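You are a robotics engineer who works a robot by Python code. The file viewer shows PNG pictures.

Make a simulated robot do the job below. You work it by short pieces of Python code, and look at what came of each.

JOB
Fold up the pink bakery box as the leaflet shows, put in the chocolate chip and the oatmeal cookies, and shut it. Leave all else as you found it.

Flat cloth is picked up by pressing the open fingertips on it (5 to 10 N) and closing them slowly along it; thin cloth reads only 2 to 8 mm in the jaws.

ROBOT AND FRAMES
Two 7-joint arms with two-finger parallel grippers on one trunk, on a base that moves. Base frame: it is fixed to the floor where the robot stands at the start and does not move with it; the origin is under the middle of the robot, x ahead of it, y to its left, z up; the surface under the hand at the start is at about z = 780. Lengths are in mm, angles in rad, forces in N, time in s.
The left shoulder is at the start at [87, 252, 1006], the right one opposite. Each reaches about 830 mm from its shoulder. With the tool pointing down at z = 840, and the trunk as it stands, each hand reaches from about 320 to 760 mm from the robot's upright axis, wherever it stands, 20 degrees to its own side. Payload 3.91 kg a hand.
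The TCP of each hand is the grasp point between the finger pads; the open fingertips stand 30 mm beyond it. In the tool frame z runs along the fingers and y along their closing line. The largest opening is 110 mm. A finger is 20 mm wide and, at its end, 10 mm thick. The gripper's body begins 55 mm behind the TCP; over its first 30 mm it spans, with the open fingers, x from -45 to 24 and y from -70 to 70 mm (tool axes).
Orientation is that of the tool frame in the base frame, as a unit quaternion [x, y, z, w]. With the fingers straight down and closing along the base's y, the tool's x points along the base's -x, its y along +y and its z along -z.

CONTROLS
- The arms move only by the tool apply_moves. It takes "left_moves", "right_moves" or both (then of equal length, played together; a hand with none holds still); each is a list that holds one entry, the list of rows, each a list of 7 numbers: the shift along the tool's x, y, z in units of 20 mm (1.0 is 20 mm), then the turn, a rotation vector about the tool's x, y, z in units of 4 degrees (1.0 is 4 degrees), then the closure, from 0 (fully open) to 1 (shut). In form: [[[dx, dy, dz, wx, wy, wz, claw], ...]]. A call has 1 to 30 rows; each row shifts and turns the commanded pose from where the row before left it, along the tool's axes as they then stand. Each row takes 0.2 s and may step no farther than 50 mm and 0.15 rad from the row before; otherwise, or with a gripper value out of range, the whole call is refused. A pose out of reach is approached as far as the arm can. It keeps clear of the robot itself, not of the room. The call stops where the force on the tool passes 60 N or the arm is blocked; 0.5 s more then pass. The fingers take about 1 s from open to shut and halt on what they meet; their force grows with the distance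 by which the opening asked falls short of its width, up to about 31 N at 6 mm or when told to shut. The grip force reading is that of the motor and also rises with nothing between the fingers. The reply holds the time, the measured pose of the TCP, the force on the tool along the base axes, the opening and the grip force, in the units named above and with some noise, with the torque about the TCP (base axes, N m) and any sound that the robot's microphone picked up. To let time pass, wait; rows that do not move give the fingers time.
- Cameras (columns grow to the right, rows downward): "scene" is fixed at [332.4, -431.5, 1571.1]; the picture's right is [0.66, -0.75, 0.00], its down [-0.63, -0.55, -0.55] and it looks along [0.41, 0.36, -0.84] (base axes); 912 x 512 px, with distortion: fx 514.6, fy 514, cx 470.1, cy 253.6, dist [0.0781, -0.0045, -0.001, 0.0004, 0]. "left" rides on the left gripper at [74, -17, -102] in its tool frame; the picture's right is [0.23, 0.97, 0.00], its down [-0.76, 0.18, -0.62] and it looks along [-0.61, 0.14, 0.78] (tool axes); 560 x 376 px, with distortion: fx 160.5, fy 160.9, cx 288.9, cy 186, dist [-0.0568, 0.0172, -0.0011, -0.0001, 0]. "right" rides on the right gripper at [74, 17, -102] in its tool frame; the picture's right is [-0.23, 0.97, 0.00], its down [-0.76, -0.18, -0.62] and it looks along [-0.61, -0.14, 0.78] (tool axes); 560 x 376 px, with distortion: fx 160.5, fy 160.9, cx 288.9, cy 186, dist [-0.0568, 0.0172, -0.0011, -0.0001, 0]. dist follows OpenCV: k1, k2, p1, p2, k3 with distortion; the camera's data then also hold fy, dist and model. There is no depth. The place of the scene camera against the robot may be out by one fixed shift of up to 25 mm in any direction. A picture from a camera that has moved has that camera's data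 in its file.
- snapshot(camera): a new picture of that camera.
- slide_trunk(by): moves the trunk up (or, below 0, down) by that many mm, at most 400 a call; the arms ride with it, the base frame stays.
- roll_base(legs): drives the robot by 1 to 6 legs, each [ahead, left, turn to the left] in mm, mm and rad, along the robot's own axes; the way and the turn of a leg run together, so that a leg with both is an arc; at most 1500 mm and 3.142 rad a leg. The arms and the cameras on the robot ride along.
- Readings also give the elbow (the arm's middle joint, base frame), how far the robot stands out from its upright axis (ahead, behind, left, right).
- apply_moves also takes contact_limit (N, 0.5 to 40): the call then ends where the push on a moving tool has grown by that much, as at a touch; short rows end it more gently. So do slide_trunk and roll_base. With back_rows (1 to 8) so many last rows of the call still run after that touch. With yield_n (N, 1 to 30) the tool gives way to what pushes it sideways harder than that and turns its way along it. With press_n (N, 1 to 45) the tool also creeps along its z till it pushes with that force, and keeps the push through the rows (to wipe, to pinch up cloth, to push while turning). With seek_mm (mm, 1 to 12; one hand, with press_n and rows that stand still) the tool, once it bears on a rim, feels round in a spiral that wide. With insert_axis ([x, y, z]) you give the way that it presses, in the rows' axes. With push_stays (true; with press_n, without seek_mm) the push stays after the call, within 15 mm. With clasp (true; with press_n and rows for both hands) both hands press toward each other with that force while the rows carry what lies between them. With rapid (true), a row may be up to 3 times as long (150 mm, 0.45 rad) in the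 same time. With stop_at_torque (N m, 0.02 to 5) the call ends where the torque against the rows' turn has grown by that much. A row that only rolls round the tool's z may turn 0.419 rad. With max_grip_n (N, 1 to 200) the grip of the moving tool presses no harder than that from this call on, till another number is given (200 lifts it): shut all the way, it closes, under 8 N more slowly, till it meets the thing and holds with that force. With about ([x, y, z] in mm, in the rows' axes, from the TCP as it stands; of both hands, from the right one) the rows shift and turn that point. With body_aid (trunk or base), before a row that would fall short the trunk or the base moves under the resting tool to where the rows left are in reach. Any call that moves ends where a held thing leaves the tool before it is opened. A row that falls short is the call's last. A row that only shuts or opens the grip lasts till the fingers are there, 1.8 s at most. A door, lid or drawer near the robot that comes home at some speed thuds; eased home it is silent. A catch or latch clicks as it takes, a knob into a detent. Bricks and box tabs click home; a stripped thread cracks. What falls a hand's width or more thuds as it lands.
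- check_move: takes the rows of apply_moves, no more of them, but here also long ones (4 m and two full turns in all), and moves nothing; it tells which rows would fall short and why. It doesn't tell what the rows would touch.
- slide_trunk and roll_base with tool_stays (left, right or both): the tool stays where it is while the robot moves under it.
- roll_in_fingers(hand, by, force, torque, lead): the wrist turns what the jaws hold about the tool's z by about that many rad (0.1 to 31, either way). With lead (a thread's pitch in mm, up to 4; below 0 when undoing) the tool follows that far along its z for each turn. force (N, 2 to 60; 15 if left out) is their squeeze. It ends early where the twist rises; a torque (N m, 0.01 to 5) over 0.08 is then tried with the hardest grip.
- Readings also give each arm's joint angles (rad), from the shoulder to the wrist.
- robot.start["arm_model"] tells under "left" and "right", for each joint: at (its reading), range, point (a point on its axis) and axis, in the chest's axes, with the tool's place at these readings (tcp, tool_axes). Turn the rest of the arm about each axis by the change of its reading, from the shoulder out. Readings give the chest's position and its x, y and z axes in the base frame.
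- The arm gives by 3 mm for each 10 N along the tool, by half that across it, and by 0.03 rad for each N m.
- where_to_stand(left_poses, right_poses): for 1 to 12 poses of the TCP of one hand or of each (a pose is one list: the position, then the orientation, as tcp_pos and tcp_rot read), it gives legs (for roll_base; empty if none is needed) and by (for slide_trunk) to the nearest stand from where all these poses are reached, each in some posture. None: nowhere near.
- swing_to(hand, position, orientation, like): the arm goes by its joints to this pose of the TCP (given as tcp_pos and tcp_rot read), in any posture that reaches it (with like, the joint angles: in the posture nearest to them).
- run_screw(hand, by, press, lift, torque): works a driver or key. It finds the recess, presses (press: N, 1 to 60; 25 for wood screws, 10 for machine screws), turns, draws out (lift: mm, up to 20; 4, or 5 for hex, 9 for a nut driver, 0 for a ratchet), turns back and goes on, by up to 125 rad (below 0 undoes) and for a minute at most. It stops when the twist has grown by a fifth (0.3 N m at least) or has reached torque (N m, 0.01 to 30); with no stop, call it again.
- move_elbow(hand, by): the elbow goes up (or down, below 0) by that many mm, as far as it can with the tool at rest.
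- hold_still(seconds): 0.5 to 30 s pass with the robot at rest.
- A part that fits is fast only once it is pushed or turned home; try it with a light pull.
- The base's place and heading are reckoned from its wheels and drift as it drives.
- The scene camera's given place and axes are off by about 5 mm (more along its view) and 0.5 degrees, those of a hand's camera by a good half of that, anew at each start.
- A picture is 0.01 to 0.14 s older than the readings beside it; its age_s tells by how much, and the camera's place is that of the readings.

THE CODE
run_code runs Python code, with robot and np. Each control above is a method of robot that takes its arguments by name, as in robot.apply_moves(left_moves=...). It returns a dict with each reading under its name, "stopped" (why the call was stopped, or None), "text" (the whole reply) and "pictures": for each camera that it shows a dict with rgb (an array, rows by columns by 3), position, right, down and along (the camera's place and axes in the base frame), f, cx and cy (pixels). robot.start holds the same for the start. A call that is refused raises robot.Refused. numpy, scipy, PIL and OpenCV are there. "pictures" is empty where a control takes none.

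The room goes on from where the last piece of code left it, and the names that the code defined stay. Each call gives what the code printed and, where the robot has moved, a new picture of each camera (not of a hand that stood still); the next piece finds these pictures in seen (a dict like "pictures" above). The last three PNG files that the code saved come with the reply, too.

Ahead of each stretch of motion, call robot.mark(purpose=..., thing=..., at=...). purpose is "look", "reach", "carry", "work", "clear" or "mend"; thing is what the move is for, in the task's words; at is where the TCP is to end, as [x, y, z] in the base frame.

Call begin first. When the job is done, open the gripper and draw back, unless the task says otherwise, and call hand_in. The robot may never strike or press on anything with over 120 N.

Request:
begin()

```text
The code runs in /workdir/runs/start0.
clock: 0.0
left_tcp_pos: [498.0, 3.2, 930.6]
left_tcp_rot: [-0.001, 1.0, 0.0, 0.0]
left_force: [0.0, 1.1, -1.1]
left_ft_torque: [0.02, -0.04, -0.03]
left_gripper_width: 110.0
left_grasp_force: 0.0
left_joint angles: [2.11, 0.141, -1.119, 1.573, 1.485, -2.011, 1.395]
left_elbow: [421.9, 273.2, 991.3]
right_tcp_pos: [457.9, -410.8, 922.2]
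right_tcp_rot: [0.0, 1.0, -0.001, 0.0]
right_force: [-0.4, 0.4, -0.4]
right_ft_torque: [0.02, 0.0, 0.03]
right_gripper_width: 110.1
right_grasp_force: 0.1
right_joint angles: [1.85, 1.222, -0.824, 1.918, 1.606, -2.011, 0.661]
right_elbow: [221.2, -556.0, 980.4]
trunk travel left (down, up): [-265.0, 249.0]
robot x, y, heading: [1.0, 1.1, 0.001]
stands out: [545.0, 320.0, 341.0, 633.0]
chest position: [69.8, -0.2, 1017.6]
chest axes: [[0.8148, 0.0, -0.5797], [0.0, 1.0, 0.0], [0.5797, 0.0, 0.8148]]
at 0 s; pictures: scene, right, left
```

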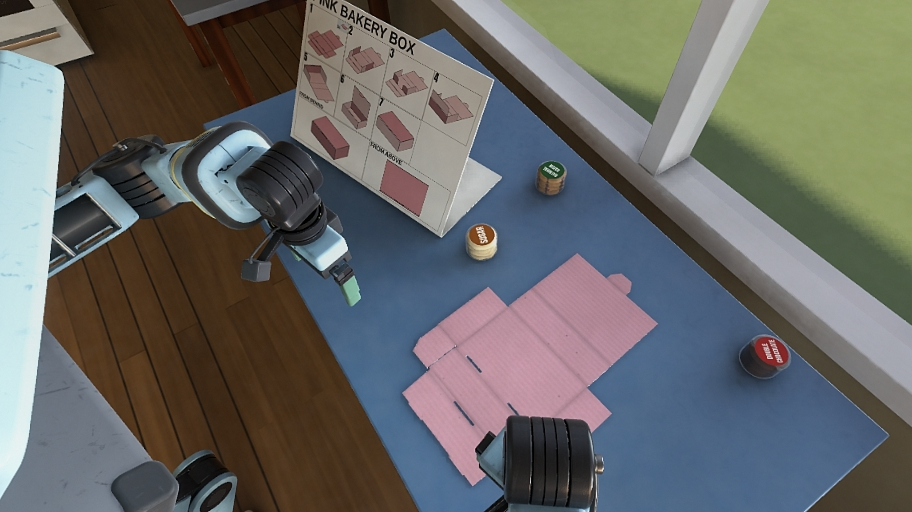

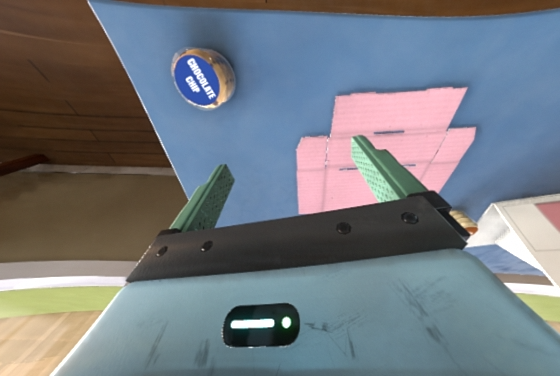

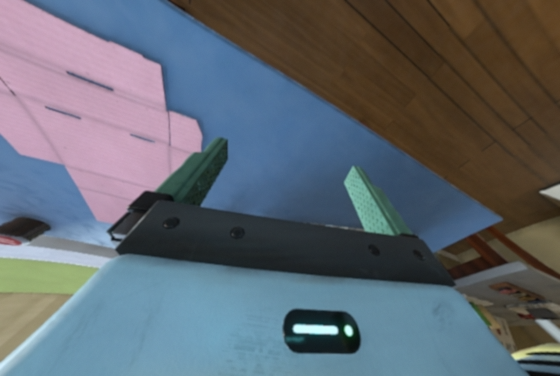

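```python
from PIL import Image
import cv2
print(robot.start.keys())
P=robot.start['pictures']
for k,v in P.items():
    print(k,{a:(b if a!='rgb' else b.shape) for a,b in v.items()})
def crop(img,x0,y0,x1,y1,s,name):
    c=img[y0:y1,x0:x1]
    c=cv2.resize(c,None,fx=s,fy=s,interpolation=cv2.INTER_CUBIC)
    Image.fromarray(c).save(name)
ims=[robot.snapshot(camera='scene')['pictures']['scene']['rgb'].astype(float) for i in range(8)]
sc=np.mean(ims,0).astype(np.uint8)
crop(sc,280,0,510,240,5,'leaf.png')
crop(sc,390,230,680,512,4,'blank.png')
print(robot.start['arm_model'])
```

```text
dict_keys(['stopped', 'text', 'clock', 'left_tcp_pos', 'left_tcp_rot', 'left_force', 'left_ft_torque', 'left_gripper_width', 'left_grasp_force', 'left_joint angles', 'left_elbow', 'right_tcp_pos', 'right_tcp_rot', 'right_force', 'right_ft_torque', 'right_gripper_width', 'right_grasp_force', 'right_joint angles', 'right_elbow', 'trunk travel left (down, up)', 'robot x, y, heading', 'stands out', 'chest position', 'chest axes', 'pictures', 'arm_model'])
scene {'position': array([ 332.4, -431.5, 1571.1]), 'right': array([ 0.6613, -0.7501,  0.    ]), 'down': array([-0.627 , -0.5528, -0.549 ]), 'along': array([ 0.4118,  0.363 , -0.8358]), 'f': 514.6, 'cx': 470.1, 'cy': 253.6, 'fy': 514.0, 'dist': array([ 0.0781, -0.0045, -0.001 ,  0.0004,  0.    ]), 'model': 'radial', 'age_s': 0.069, 'rgb': (512, 912, 3)}
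right {'position': array([ 383.7, -392.3, 1025.6]), 'right': array([ 2.267e-01,  9.739e-01, -1.000e-04]), 'down': array([ 0.7617, -0.1773,  0.6232]), 'along': array([ 0.6069, -0.1413, -0.7822]), 'f': 160.5, 'cx': 288.9, 'cy': 186.0, 'fy': 160.9, 'dist': array([-0.0568,  0.0172, -0.0011, -0.0001,  0.    ]), 'model': 'radial', 'age_s': 0.038, 'rgb': (376, 560, 3)}
left {'position': array([ 423.3,  -13.8, 1033.5]), 'right': array([-2.290e-01,  9.734e-01,  8.000e-04]), 'down': array([0.7616, 0.1787, 0.6229]), 'along': array([ 0.6062,  0.1432, -0.7824]), 'f': 160.5, 'cx': 288.9, 'cy': 186.0, 'fy': 160.9, 'dist': array([-0.0568,  0.0172, -0.0011, -0.0001,  0.    ]), 'model': 'radial', 'age_s': 0.018, 'rgb': (376, 560, 3)}
{'left': {'at': [2.10958, 0.14224, -1.11928, 1.57219, 1.48458, -2.0101, 1.39399], 'range': [[-1.15192, 2.96706], [-0.40143, 2.56563], [-2.56563, 2.56563], [0.03491, 2.51327], [-2.86234, 2.86234], [-2.00713, 2.00713], [-3.00197, 3.00197]], 'point': [[20.0, 182.0, 0.0], [20.0, 252.0, 0.0], [104.8, 266.1, 50.7], [299.3, 272.4, 182.2], [313.5, 189.1, 240.7], [289.3, 3.0, 332.4], [321.2, 3.0, 287.6]], 'axis': [[0.0, -1.0, 0.0], [-0.5131, 0.0, 0.8583], [-0.8497, -0.1417, -0.5079], [0.5147, -0.4319, -0.7406], [0.1156, 0.8909, -0.4393], [-0.8021, -0.1772, -0.5704], [-0.5795, -0.0003, 0.815]], 'slides': [False, False, False, False, False, False, False], 'tcp': [399.4, 3.0, 177.6], 'tool_axes': [[-0.815, -0.0014, -0.5795], [-0.0013, 1.0, -0.0005], [0.5795, 0.0003, -0.815]]}, 'right': {'at': [1.8504, 1.22121, -0.8238, 1.91812, 1.60553, -2.0101, 0.66078], 'range': [[-1.15192, 2.96706], [-0.40143, 2.56563], [-2.56563, 2.56563], [0.03491, 2.51327], [-2.86234, 2.86234], [-2.00713, 2.00713], [-3.00197, 3.00197]], 'point': [[20.0, -182.0, 0.0], [20.0, -252.0, 0.0], [52.9, -345.8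, 9.4], [143.8, -557.1, 56.8], [190.9, -526.4, 142.8], [260.8, -410.2, 301.8], [292.7, -410.3, 257.0]], 'axis': [[0.0, -1.0, 0.0], [0.276, 0.0, -0.9612], [0.3293, -0.9395, 0.0945], [-0.8161, -0.2328, 0.529], [0.3346, 0.5561, 0.7608], [0.4994, -0.7893, 0.3573], [0.581, -0.0008, -0.8139]], 'slides': [False, False, False, False, False, False, False], 'tcp': [371.2, -410.4, 147.1], 'tool_axes': [[-0.8139, -0.0003, -0.581], [0.0002, 1.0, -0.0008], [0.581, -0.0008, -0.8139]]}}
at 0 s; pictures: leaf.png, blank.png
```

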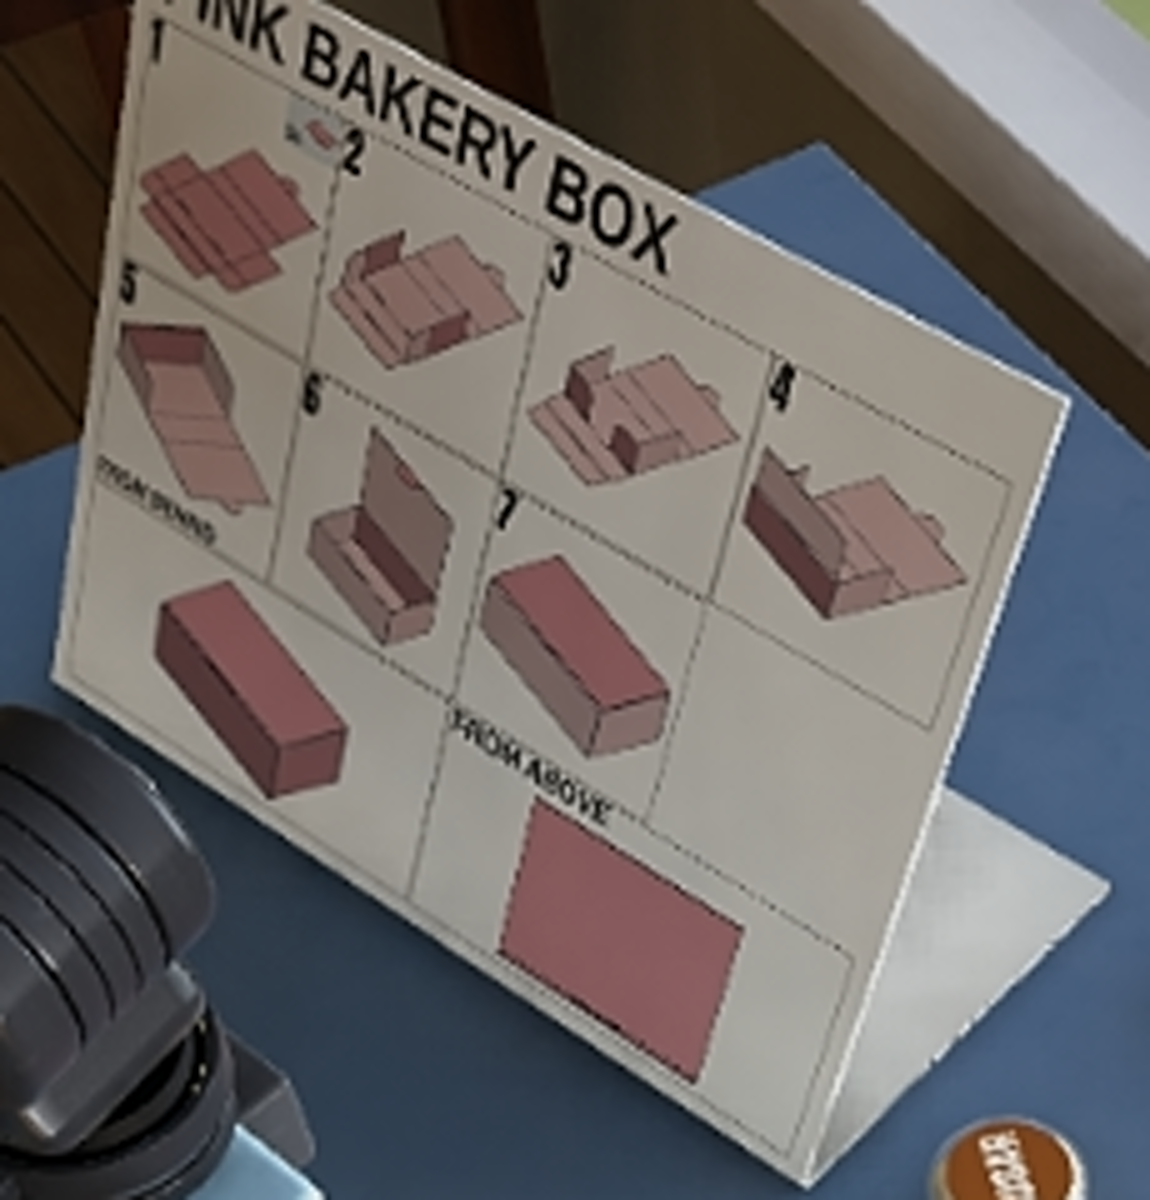

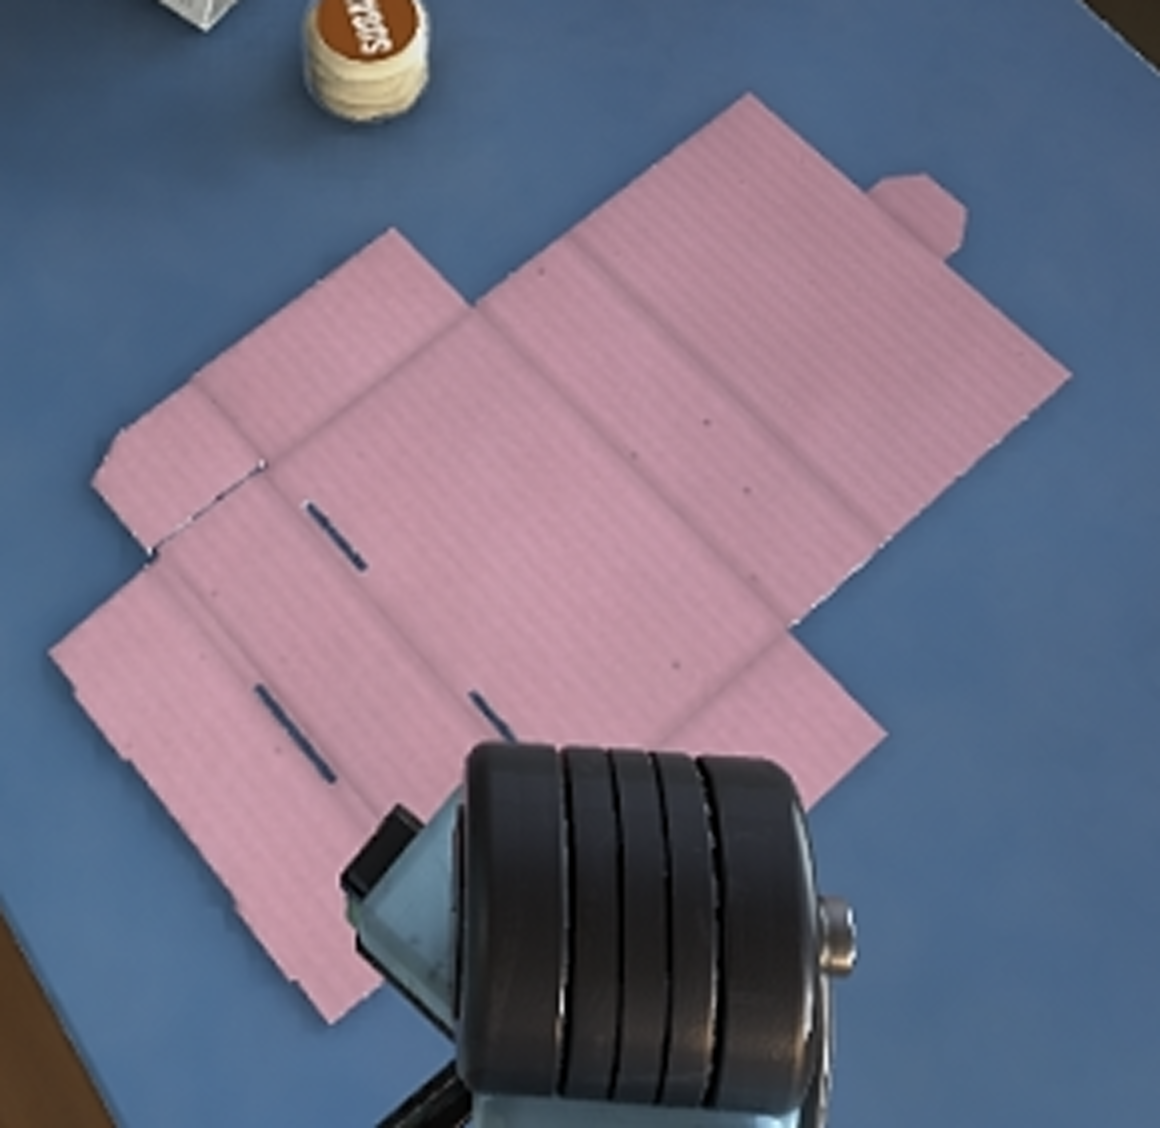

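```python
from scipy.spatial.transform import Rotation as Rot
def Kd(c):
    return np.array([[c['f'],0,c['cx']],[0,c.get('fy',c['f']),c['cy']],[0,0,1.]]), np.array(c['dist'],float)
def Rc(c): return np.array([c['right'],c['down'],c['along']],float)
def proj(c,pts):
    pts=np.atleast_2d(np.array(pts,float)); K,d=Kd(c)
    q=(pts-np.array(c['position']))@Rc(c).T
    x=q[:,0]/q[:,2]; y=q[:,1]/q[:,2]; r2=x*x+y*y
    k=1+d[0]*r2+d[1]*r2*r2+d[4]*r2**3
    xd=x*k+2*d[2]*x*y+d[3]*(r2+2*x*x); yd=y*k+d[2]*(r2+2*y*y)+2*d[3]*x*y
    out=np.stack([K[0,0]*xd+K[0,2],K[1,1]*yd+K[1,2]],1)
    out[q[:,2]<=1]=-1e4
    return out
def ray(c,uv):
    K,d=Kd(c)
    n=cv2.undistortPointsIter(np.array(uv,float).reshape(-1,1,2),K,d,None,None,(cv2.TERM_CRITERIA_COUNT|cv2.TERM_CRITERIA_EPS,200,1e-9)).reshape(-1,2)
    v=np.c_[n,np.ones(len(n))]@Rc(c)
    return v/np.linalg.norm(v,axis=1)[:,None]
def onz(c,uv,z):
    v=ray(c,uv); p=np.array(c['position'])
    return p+v*((z-p[2])/v[:,2])[:,None]
def tri(obs):
    A=np.zeros((3,3));b=np.zeros(3)
    for c,uv in obs:
        v=ray(c,uv)[0];M=np.eye(3)-np.outer(v,v);A+=M;b+=M@np.array(c['position'])
    p=np.linalg.solve(A,b)
    return p,[np.linalg.norm(np.cross(p-np.array(c['position']),ray(c,uv)[0])) for c,uv in obs]
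def snap(cam,n=6):
    ps=[robot.snapshot(camera=cam)['pictures'][cam] for i in range(n)]
    c=dict(ps[-1]); c['rgb']=np.mean([p['rgb'].astype(float) for p in ps],0).astype(np.uint8)
    for k in ['position','right','down','along']: c[k]=np.mean([p[k] for p in ps],0)
    return c
def topview(c,x0,x1,y0,y1,z,s=2,grid=50):
    # image: up = +x, left = +y
    xs=np.arange(x1,x0,-1/s); ys=np.arange(y1,y0,-1/s)
    X,Y=np.meshgrid(xs,ys,indexing='ij')
    uv=proj(c,np.c_[X.ravel(),Y.ravel(),np.full(X.size,z)]).astype(np.float32)
    im=cv2.remap(c['rgb'],uv[:,0].reshape(X.shape),uv[:,1].reshape(X.shape),cv2.INTER_CUBIC)
    im=np.ascontiguousarray(im)
    if grid:
        for x in range(int(np.ceil(x0/grid))*grid,int(x1)+1,grid):
            r=int(round((x1-x)*s)); cv2.putText(im,str(x),(2,r-2),0,0.45,(255,255,0),1)
            for y in range(int(np.ceil(y0/grid))*grid,int(y1)+1,grid):
                cc=int(round((y1-y)*s)); cv2.drawMarker(im,(cc,r),(255,255,0),cv2.MARKER_CROSS,7,1)
        for y in range(int(np.ceil(y0/grid))*grid,int(y1)+1,grid):
            cc=int(round((y1-y)*s)); cv2.putText(im,str(y),(cc+2,12),0,0.45,(255,255,0),1)
    return im
def save(im,n): Image.fromarray(im).save(n)
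S0=snap('scene',10);L0=snap('left',10);R0=snap('right',10)
save(topview(S0,350,1000,-550,100,780,1.8),'top.png')
src=np.float32([[280+140/5,10/5],[280+1010/5,478/5],[280+790/5,1155/5],[280+82/5,670/5]])
H=cv2.getPerspectiveTransform(src,np.float32([[30,30],[1330,30],[1330,1130],[30,1130]]))
save(cv2.warpPerspective(S0['rgb'],H,(1360,1160),flags=cv2.INTER_LANCZOS4),'leaf.png')
save(np.hstack([topview(L0,380,800,-450,0,780,1.8),topview(R0,380,800,-600,-100,780,1.8)]),'hands.png')
```

```text
at 0 s; pictures: top.png, leaf.png, hands.png
```

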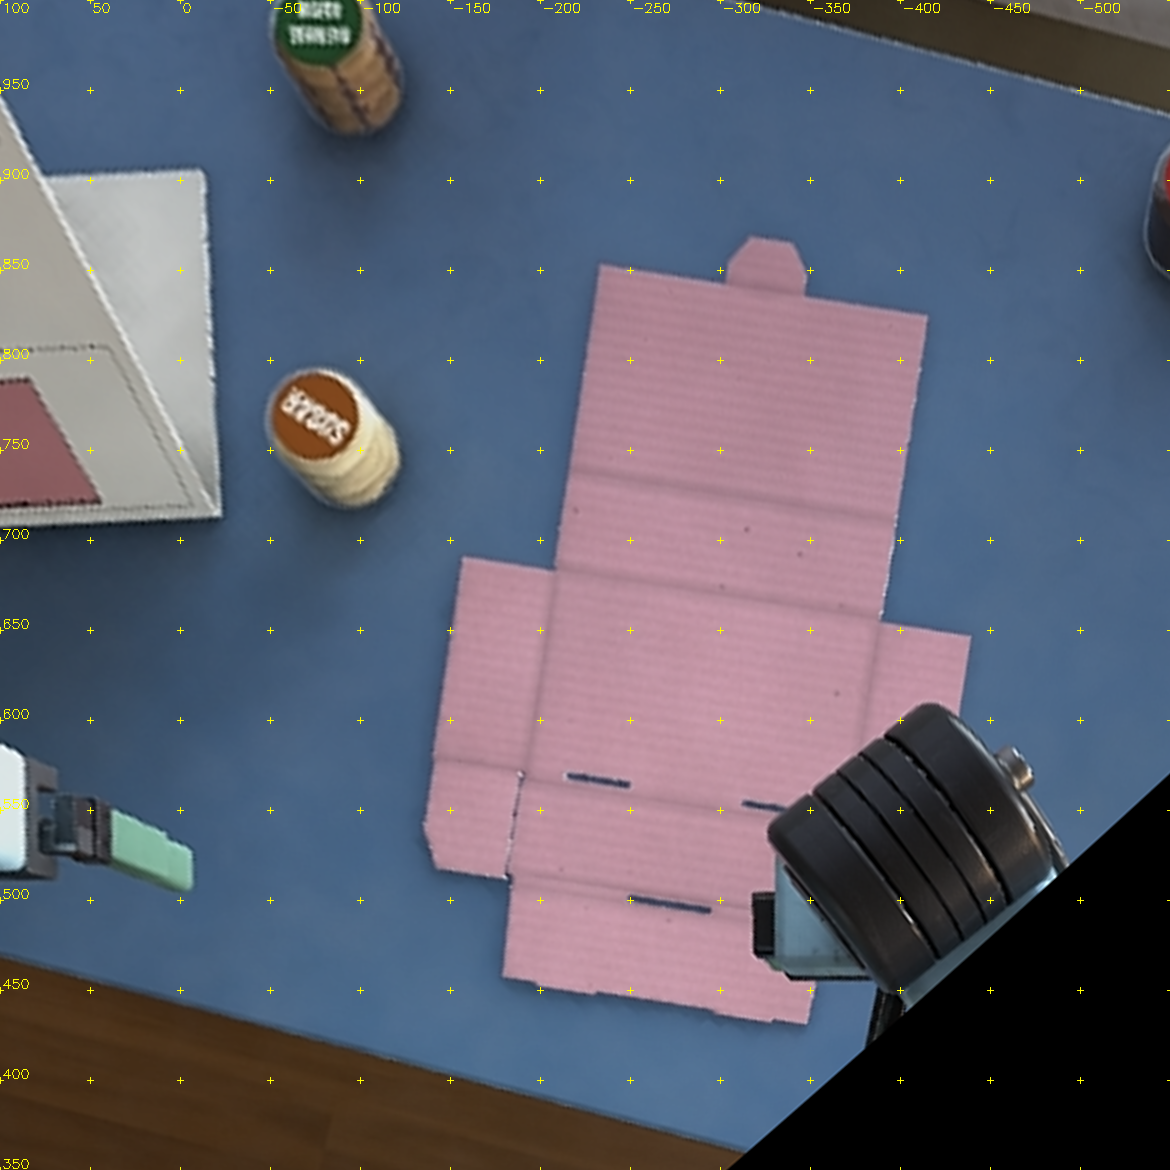

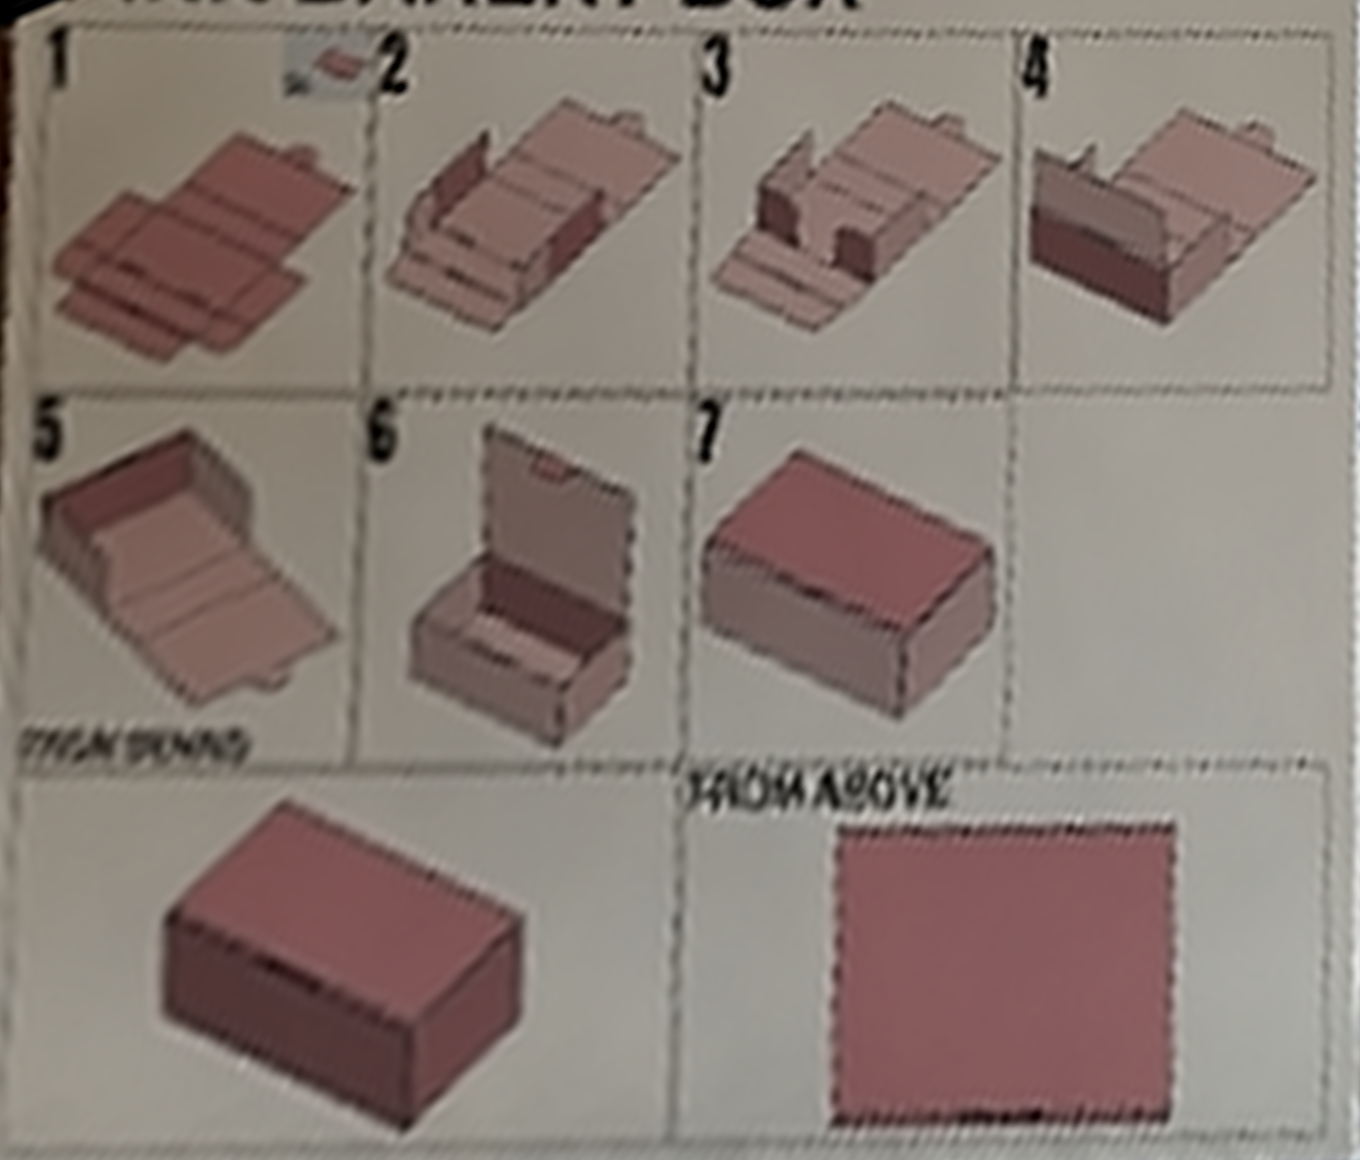

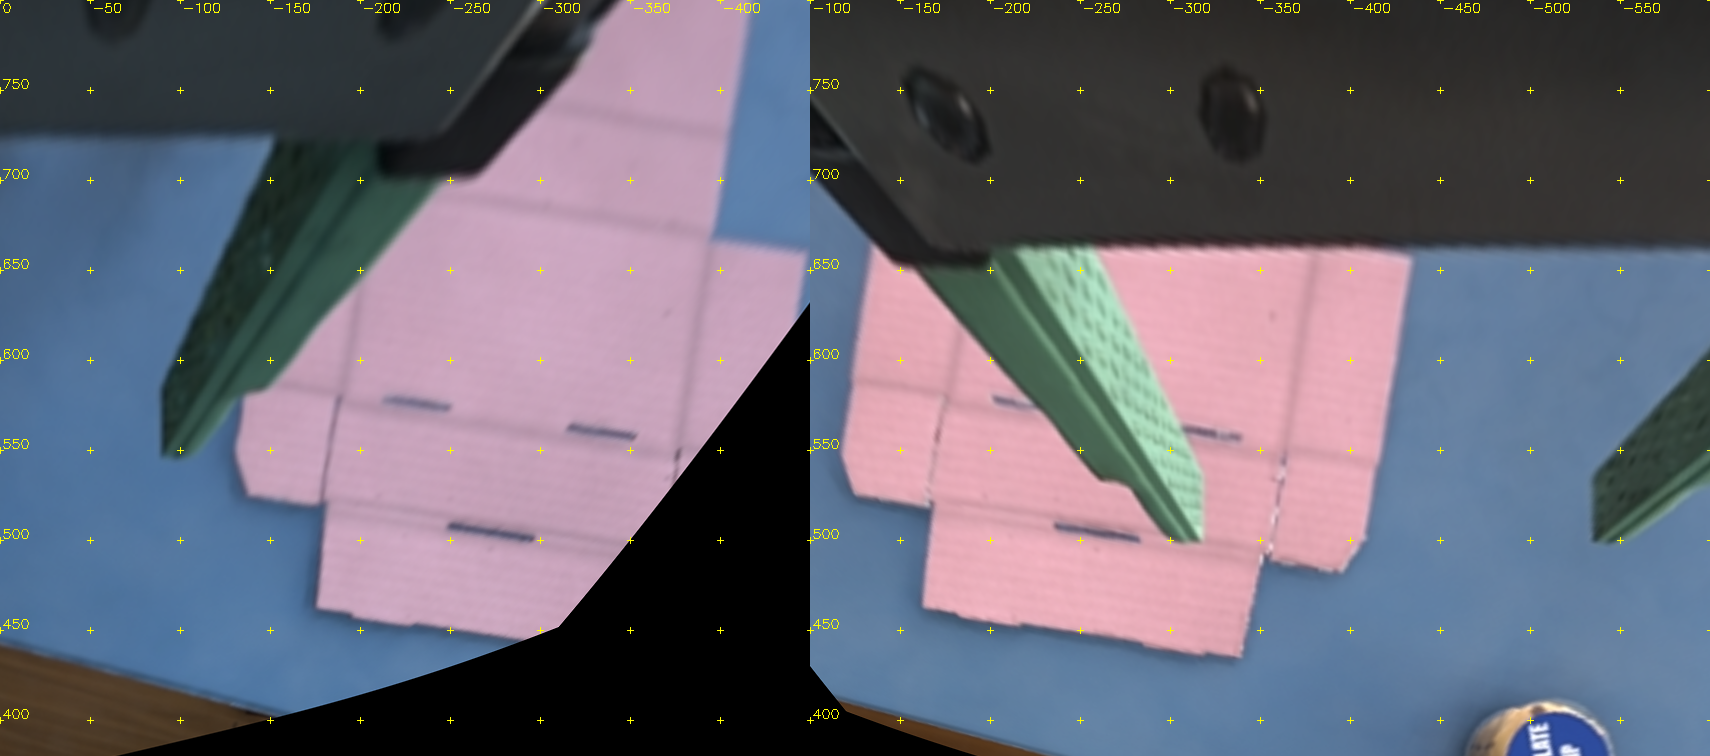

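```python
def cr(img,x0,y0,x1,y1,s,tick=10):
    c=cv2.resize(img[y0:y1,x0:x1],None,fx=s,fy=s,interpolation=cv2.INTER_CUBIC).copy()
    if tick:
        for x in range(int(np.ceil(x0/tick))*tick,x1,tick):
            u=int(round((x-x0+.5)*s-.5)); cv2.line(c,(u,0),(u,6),(255,255,0),1)
            if x%(2*tick)==0: cv2.putText(c,str(x),(u-12,18),0,0.4,(255,255,0),1)
        for y in range(int(np.ceil(y0/tick))*tick,y1,tick):
            u=int(round((y-y0+.5)*s-.5)); cv2.line(c,(0,u),(6,u),(255,255,0),1)
            if y%(2*tick)==0: cv2.putText(c,str(y),(8,u+4),0,0.4,(255,255,0),1)
    return c
a=topview(S0,900,990,-150,-60,825,8,0); b=topview(S0,820,910,-620,-530,825,8,0)
save(np.hstack([np.rot90(a,2),b]),'lab.png')
save(cr(L0['rgb'],0,0,250,250,5),'l.png')
save(cr(R0['rgb'],270,70,490,230,6),'r.png')
```

```text
at 0 s; pictures: lab.png, l.png, r.png
```

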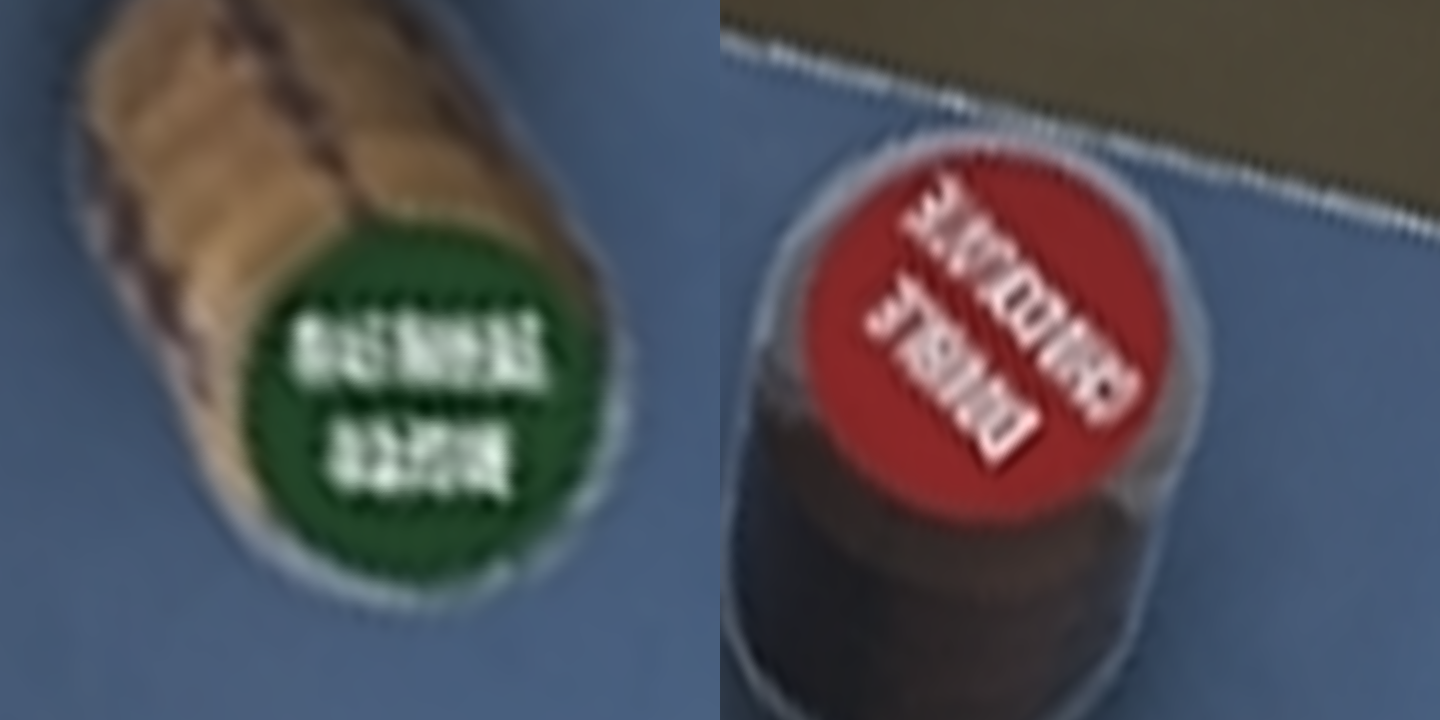

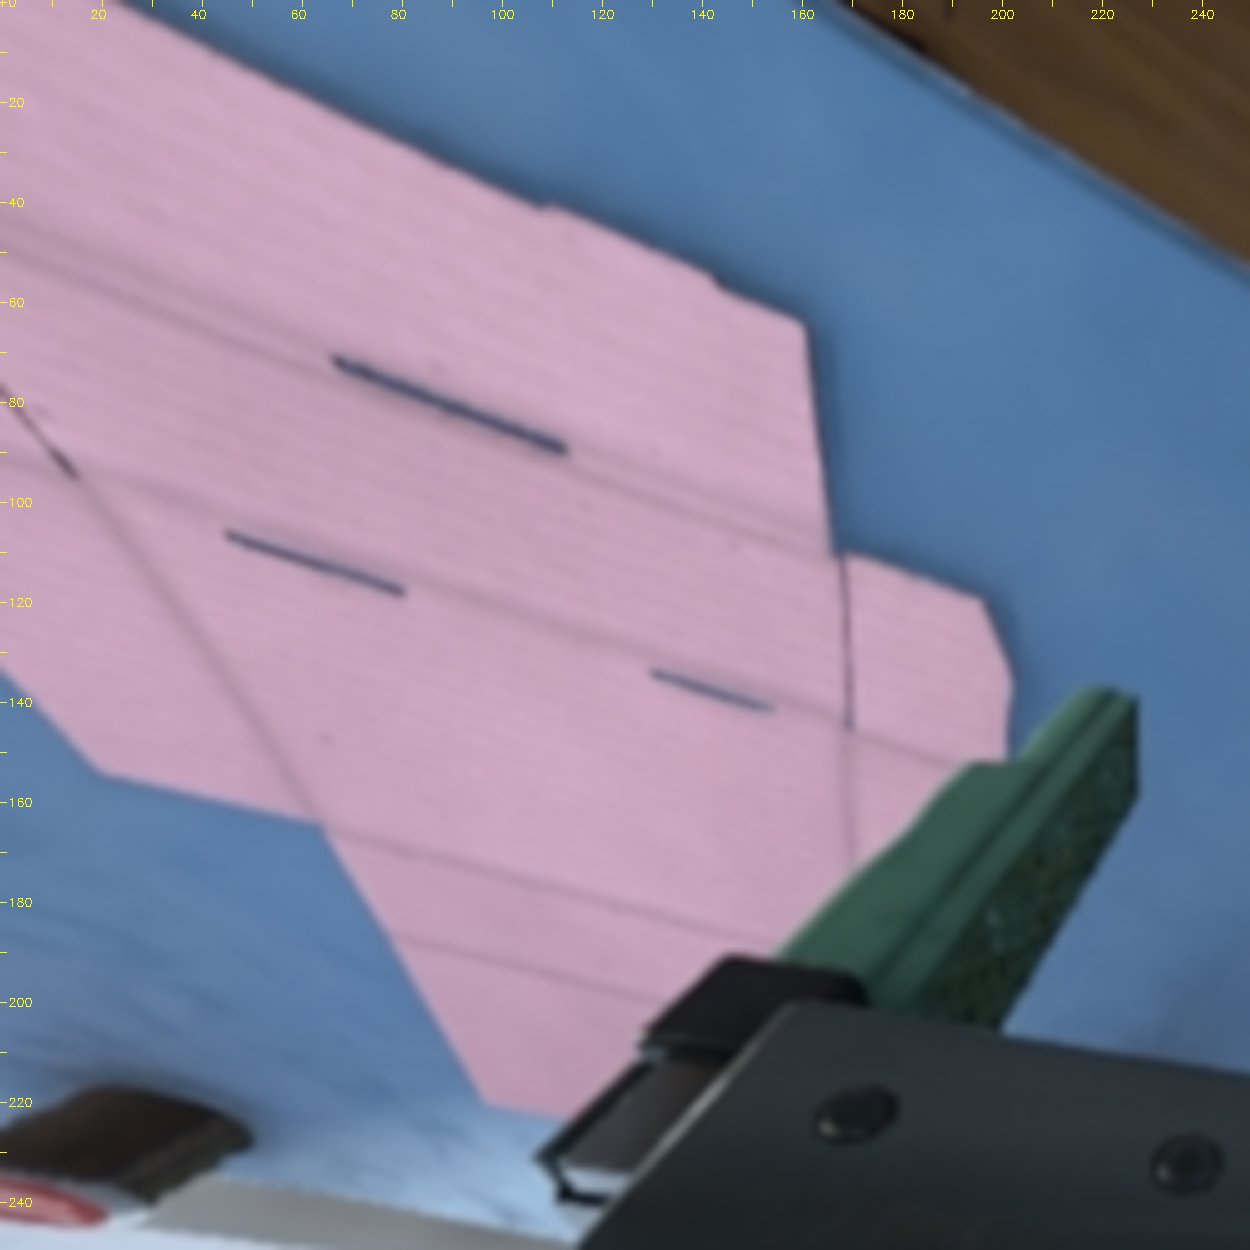

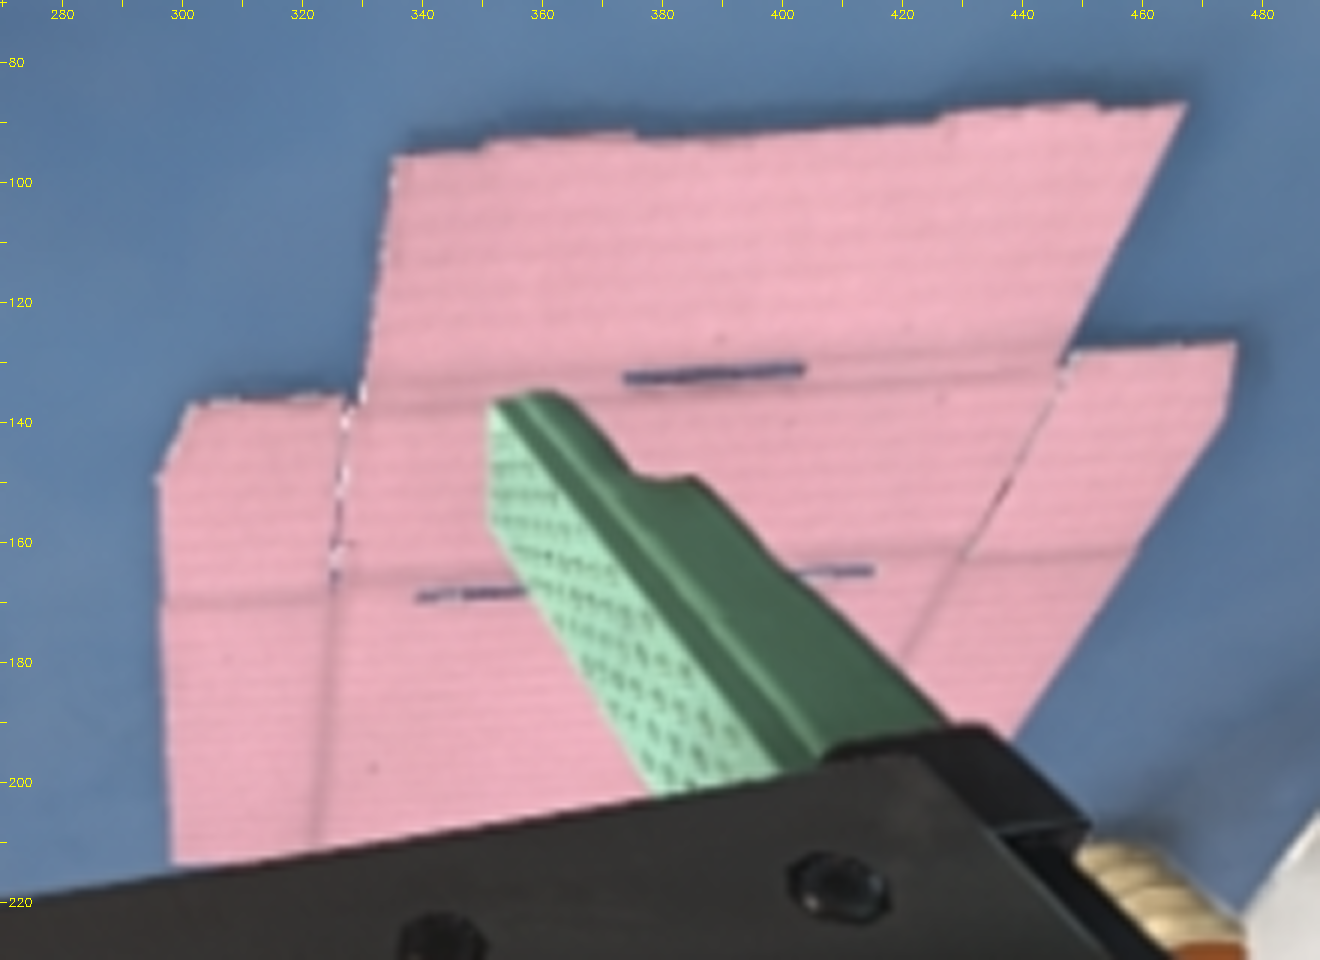

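```python
from scipy.optimize import least_squares
def px(d,s,x0,y0): return {k:((v[0]+.5)/s-.5+x0,(v[1]+.5)/s-.5+y0) for k,v in d.items()}
oL=px(dict(inL=(806,322),rsL=(568,451),rsR=(332,359),sLL=(775,710),sLR=(650,671),sRL=(405,593),sRR=(225,534),eLi=(845,552),eL1=(983,597),eL2=(1014,685),wRb=(101,772),bRb=(323,826),lidR=(485,1103),lcR=(395,936)),5,0,0)
oR=px(dict(inL=(1187,103),inR=(393,156),rsL=(805,369),rsR=(623,379),sLL=(874,571),sRR=(415,597),eLi=(1071,352),eL1=(1237,342),eL2=(1225,418),wLf=(1138,548),eRi=(347,396),eR1=(192,403),eR2=(157,480),wRf=(162,604)),6,270,70)
oS=px(dict(inL=(48,652),inR=(331,1025),rsL=(257,685),rsR=(334,781),sLL=(307,503),sLR=(365,570),sRL=(472,692),eLi=(150,552),eL1=(91,483),eL2=(122,430),wLf=(193,377),wLb=(393,227),bLb=(473,305),lcL=(566,234),lidL=(750,92),lidR=(1072,375),lcR=(886,540),bRb=(789,628),wRb=(887,735),tbL=(866,192),tbR=(944,261),ttL=(924,173),ttR=(967,211)),4,390,230)
for k in oS:
    ob=[(c,o[k]) for c,o in ((L0,oL),(R0,oR)) if k in o]
    if len(ob)==2: 
        p,e=tri(ob); print(k,p.round(1),np.round(e,1))
names=dict(cx=622,cy=-280,z=782,yaw=-0.157,D=57,W=90,Hs=52,aL=.1,aR=.1,eL=.05,eR=.05,E=58,e0=4,e1=45,E2=36,Hf=55,aF=.05,rim=8,Hi=50,aI=.05,Wi=85,rs=22,su=4,s0=32,s1=67,Hb=55,aB=.05,Ld=115,aD=.05,Wl=92,tw=22,tt=12,T=28,aT=.05,ef=3)
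def modelpts(p):
    D,W=p['D'],p['W'];o={}
    for s,n in ((1,'L'),(-1,'R')):
        a=p['a'+n];e=p['e'+n]
        w=np.array([0,s*np.cos(a),np.sin(a)]);nn=np.array([0,-s*np.sin(a),np.cos(a)])
        b=np.array([-D+p['ef'],s*W,0]);ed=np.array([-np.cos(e),0,0])+np.sin(e)*nn
        o['w'+n+'f']=b+w*p['Hs'];o['w'+n+'b']=np.array([D,s*W,0])+w*p['Hs']
        o['b'+n+'b']=np.array([D,s*p['Wl'],0])
        o['e'+n+'i']=b+w*p['e0']+ed*p['E'];o['e'+n+'1']=b+w*p['e1']+ed*p['E'];o['e'+n+'2']=b+w*p['Hs']+ed*p['E2']
        f=lambda a:np.array([-np.cos(a),0,np.sin(a)]); g=lambda a:np.array([np.cos(a),0,np.sin(a)])
        t=np.array([-D,0,0])+f(p['aF'])*p['Hf'];Y=np.array([0,s,0])
        o['rs'+n]=t+f(p['aF']+p['aI']/2)*p['rim']/2+Y*p['rs']
        o['in'+n]=t+f(p['aF']+p['aI']/2)*p['rim']+f(p['aF']+p['aI'])*p['Hi']+Y*p['Wi']
        o['s'+n+n]=np.array([-D+p['su'],s*p['s1'],0]);o['s'+n+('R' if s>0 else 'L')]=np.array([-D+p['su'],s*p['s0'],0])
        t=np.array([D,0,0])+g(p['aB'])*p['Hb'];o['lc'+n]=t+Y*p['Wl']
        t=t+g(p['aB']+p['aD'])*p['Ld'];o['lid'+n]=t+Y*p['Wl'];o['tb'+n]=t+Y*p['tw']
        o['tt'+n]=t+g(p['aB']+p['aD']+p['aT'])*p['T']+Y*p['tt']
    R=Rot.from_euler('z',p['yaw']).as_matrix()
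    return {k:R@v+np.array([p['cx'],p['cy'],p['z']]) for k,v in o.items()}
def adj(c,d):
    c=dict(c);R=Rot.from_rotvec(d[3:]).as_matrix();c['position']=c['position']+d[:3]
    for k in ['right','down','along']: c[k]=R@c[k]
    return c
keys=list(names);x0=np.r_[[names[k] for k in keys],np.zeros(18)]
def res(x):
    p=dict(zip(keys,x));m=modelpts(p);d=x[len(keys):].reshape(3,6);r=[]
    for c,o,dd in zip((S0,L0,R0),(oS,oL,oR),d):
        c=adj(c,dd)
        r+=list(((proj(c,[m[k] for k in o])-np.array(list(o.values())))/0.4).ravel())
    r+=list(d[0,:3]/14)+list(d[0,3:]/0.008)+list(d[1:,:3].ravel()/2.5)+list(d[1:,3:].ravel()/0.005)
    r+=[(p['rim']-8)/.5,(p['su']-5)/1,(p['aT']-.05)/.2,(p['z']-782)/5]
    return np.array(r)
sol=least_squares(res,x0,x_scale='jac');cov=np.linalg.pinv(sol.jac.T@sol.jac);sd=np.sqrt(np.diag(cov))
for k,v,s in zip(keys,sol.x,sd): print(k,round(v,3),'+-',round(s,3))
print(sol.x[len(keys):].reshape(3,6).round(4), np.sqrt(np.mean(sol.fun**2)))
PM=dict(zip(keys,sol.x));DC=sol.x[len(keys):].reshape(3,6)
for k,v in modelpts(PM).items(): print(k,v.round(1),end='; ')
```

```text
inL [ 460.5 -169.7  787.8] [0.3 0.3]
rsL [ 504.8 -240.5  788. ] [0.8 0.8]
rsR [ 497.2 -286.7  788.3] [0.6 0.6]
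sLL [ 573.8 -206.5  786.8] [0.4 0.4]
eLi [ 515.8 -172.2  786.8] [0.9 0.9]
eL1 [ 520.9 -133.   788. ] [0.1 0.1]
eL2 [ 544.9 -125.4  788.3] [2. 2.]
cx 616.592 +- 2.828
cy -281.888 +- 2.083
z 785.755 +- 2.68
yaw -0.155 +- 0.003
D 58.612 +- 0.732
W 138.139 +- 7.295
Hs 5.879 +- 7.273
aL 0.028 +- 0.017
aR -0.085 +- 0.045
eL 0.008 +- 0.012
eR -0.068 +- 0.042
E 60.536 +- 0.743
e0 -44.794 +- 7.215
e1 -5.251 +- 7.224
E2 38.375 +- 0.656
Hf 53.545 +- 1.206
aF 0.002 +- 0.009
rim 8.0 +- 0.5
Hi 50.857 +- 0.618
aI -0.002 +- 0.017
Wi 86.868 +- 0.751
rs 23.546 +- 0.28
su 5.0 +- 1.0
s0 31.768 +- 0.379
s1 68.667 +- 0.622
Hb 57.435 +- 0.805
aB -0.026 +- 0.014
Ld 114.692 +- 1.323
aD 0.046 +- 0.018
Wl 92.34 +- 0.825
tw 22.549 +- 0.527
tt 12.506 +- 0.505
T 27.154 +- 1.465
aT 0.003 +- 0.086
ef 3.002 +- 1.125
[[ 8.51160e+00  3.81780e+00  1.58995e+01  2.90000e-03  8.40000e-03
   5.00000e-04]
 [-2.40500e-01 -7.17000e-02 -1.04340e+00  3.00000e-03  2.00000e-04
   1.00000e-03]
 [-3.09000e-02 -5.01000e-02 -4.02400e-01 -2.40000e-03 -2.50000e-03
  -1.50000e-03]] 0.6600382104475215
wLf [ 583.9 -131.   785.9]; wLb [ 696.8 -148.7  785.9]; bLb [ 688.8 -199.7  785.8]; eLi [ 516.3 -171.7  785. ]; eL1 [ 522.4 -132.6  786.1]; eL2 [ 546.  -125.1  786.2]; rsL [ 505.5 -240.7  785.9]; inL [ 461.1 -169.6  785.9]; sLL [ 574.2 -205.8  785.8]; sLR [ 568.5 -242.2  785.8]; lcL [ 745.5 -208.6  784.3]; lidL [ 858.8 -226.3  786.6]; tbL [ 848.  -295.3  786.6]; ttL [ 873.3 -309.4  787.2]; wRf [ 539.4 -415.6  785.3]; wRb [ 652.2 -433.2  785.3]; bRb [ 660.2 -382.2  785.8]; eRi [ 487.6 -356.   785.4]; eR1 [ 481.5 -394.9  782.1]; eR2 [ 501.6 -409.4  782.7]; rsR [ 498.2 -287.2  785.9]; inR [ 434.2 -341.3  785.9]; sRR [ 553.  -341.4  785.8]; sRL [ 558.7 -305.   785.8]; lcR [ 716.9 -391.1  784.3]; lidR [ 830.2 -408.8  786.6]; tbR [ 841.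  -339.8  786.6]; ttR [ 869.4 -334.1  787.2];
at 0 s; pictures: none, as the robot has not moved
```

```python
def res2(x):
    p=dict(zip(keys,x)); return np.r_[res(x),(p['W']-90)/.3]
sol=least_squares(res2,x0,x_scale='jac');cov=np.linalg.pinv(sol.jac.T@sol.jac);sd=np.sqrt(np.diag(cov))
print({k:(round(v,3),round(s,3)) for k,v,s in zip(keys,sol.x.tolist(),sd.tolist())})
PM=dict(zip(keys,sol.x));DC=sol.x[len(keys):].reshape(3,6);print(DC.round(4))
SA=adj(S0,DC[0]);LA=adj(L0,DC[1]);RA=adj(R0,DC[2])
save(cr(S0['rgb'],130,110,380,320,5),'hand.png')
BO=np.array([PM['cx'],PM['cy'],PM['z']]);BR=Rot.from_euler('z',PM['yaw']).as_matrix()
def B(p): return BO+np.array(p,float)@BR.T
def toB(p): return (np.array(p,float)-BO)@BR
def boxview(c,u0,u1,v0,v1,w,s=4,grid=20):
    us=np.arange(u1,u0,-1/s); vs=np.arange(v1,v0,-1/s)
    X,Y=np.meshgrid(us,vs,indexing='ij')
    uv=proj(c,B(np.c_[X.ravel(),Y.ravel(),np.full(X.size,w)])).astype(np.float32)
    im=np.ascontiguousarray(cv2.remap(c['rgb'],uv[:,0].reshape(X.shape),uv[:,1].reshape(X.shape),cv2.INTER_CUBIC))
    if grid:
        for x in range(int(np.ceil(u0/grid))*grid,int(u1)+1,grid):
            r=int(round((u1-x)*s)); cv2.putText(im,str(x),(2,r+4),0,0.4,(255,255,0),1)
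            for y in range(int(np.ceil(v0/grid))*grid,int(v1)+1,grid):
                cv2.drawMarker(im,(int(round((v1-y)*s)),r),(0,90,0),cv2.MARKER_CROSS,5,1)
        for y in range(int(np.ceil(v0/grid))*grid,int(v1)+1,grid):
            cv2.putText(im,str(y),(int(round((v1-y)*s))-10,12),0,0.4,(255,255,0),1)
    return im
def enh(im,k=3,sg=15):
    f=im.astype(np.float32);b=cv2.GaussianBlur(f,(0,0),sg);return np.clip(b+k*(f-b),0,255).astype(np.uint8)
save(enh(boxview(SA,-180,270,-160,160,0,3),2.5),'bs.png')
save(np.vstack([enh(boxview(c,-180,0,-160,160,0,4),2.5) for c in (LA,RA)]),'bh.png')
print(toB(onz(SA,[[552,170],[482,235],[770,351]],828)))
print(toB(onz(RA,[[196,80]],828)))
print('table',toB(onz(SA,[[205,124],[443,29],[888,435],[808,510],[420,510]],783)), toB(onz(RA,[[88,1]],783)))
qd=(Rot.from_matrix(BR)*Rot.from_quat([0,1,0,0])).as_quat().tolist()
print(robot.where_to_stand(left_poses=[list(B([300,239,25]))+qd,list(B([0,0,30]))+qd],right_poses=[list(B([270,0,30]))+qd,list(B([-180,0,30]))+qd]))
print(robot.where_to_stand(left_poses=[list(B([0,150,30]))+qd,list(B([0,0,30]))+qd],right_poses=[list(B([0,-150,30]))+qd,list(B([-180,0,30]))+qd]))
```

```text
{'cx': (616.563, 2.831), 'cy': (-281.628, 2.093), 'z': (785.715, 2.689), 'yaw': (-0.156, 0.003), 'D': (58.575, 0.734), 'W': (90.002, 0.3), 'Hs': (53.905, 1.255), 'aL': (0.017, 0.012), 'aR': (-0.012, 0.011), 'eL': (-0.006, 0.01), 'eR': (-0.024, 0.026), 'E': (60.522, 0.747), 'e0': (3.226, 0.874), 'e1': (42.858, 1.172), 'E2': (38.513, 0.645), 'Hf': (53.539, 1.206), 'aF': (0.003, 0.009), 'rim': (8.0, 0.5), 'Hi': (50.883, 0.618), 'aI': (-0.001, 0.017), 'Wi': (86.879, 0.751), 'rs': (23.534, 0.28), 'su': (5.0, 1.0), 's0': (31.754, 0.379), 's1': (68.655, 0.622), 'Hb': (57.484, 0.805), 'aB': (-0.027, 0.014), 'Ld': (114.684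, 1.326), 'aD': (0.047, 0.018), 'Wl': (92.316, 0.825), 'tw': (22.549, 0.527), 'tt': (12.505, 0.505), 'T': (27.126, 1.457), 'aT': (0.005, 0.086), 'ef': (2.95, 1.132)}
[[ 8.58910e+00  3.58180e+00  1.56972e+01  3.60000e-03  8.50000e-03
   2.00000e-04]
 [-1.69400e-01 -1.02400e-01 -1.10200e+00  3.50000e-03  2.00000e-04
   1.00000e-03]
 [-1.04600e-01 -1.19000e-02 -3.27200e-01 -1.80000e-03 -2.70000e-03
  -1.40000e-03]]
[[ 308.32951835  244.42569523   42.28545962]
 [ 103.02137984  214.10342988   42.28545962]
 [ 297.28430646 -232.56603025   42.28545962]]
[[-204.91222186 -244.53510191   42.28545962]]
table [[-148.20432753  850.84176602   -2.71454038]
 [ 463.47098453  791.24289142   -2.71454038]
 [ 341.37906898 -408.98517871   -2.71454038]
 [ 164.64041054 -393.06796982   -2.71454038]
 [-245.68135408  -62.98810751   -2.71454038]] [[-273.48084287 -345.96138234   -2.71454038]]
{'stopped': None, 'text': 'legs: None\nby: None', 'legs': None, 'by': None, 'pictures': {}}
{'stopped': None, 'text': 'legs: [[150.0, -225.0, 0.0]]\nby: 0.0', 'legs': [[150.0, -225.0, 0.0]], 'by': 0.0, 'pictures': {}}
at 0 s; pictures: scene, hand.png, bs.png, bh.png
```

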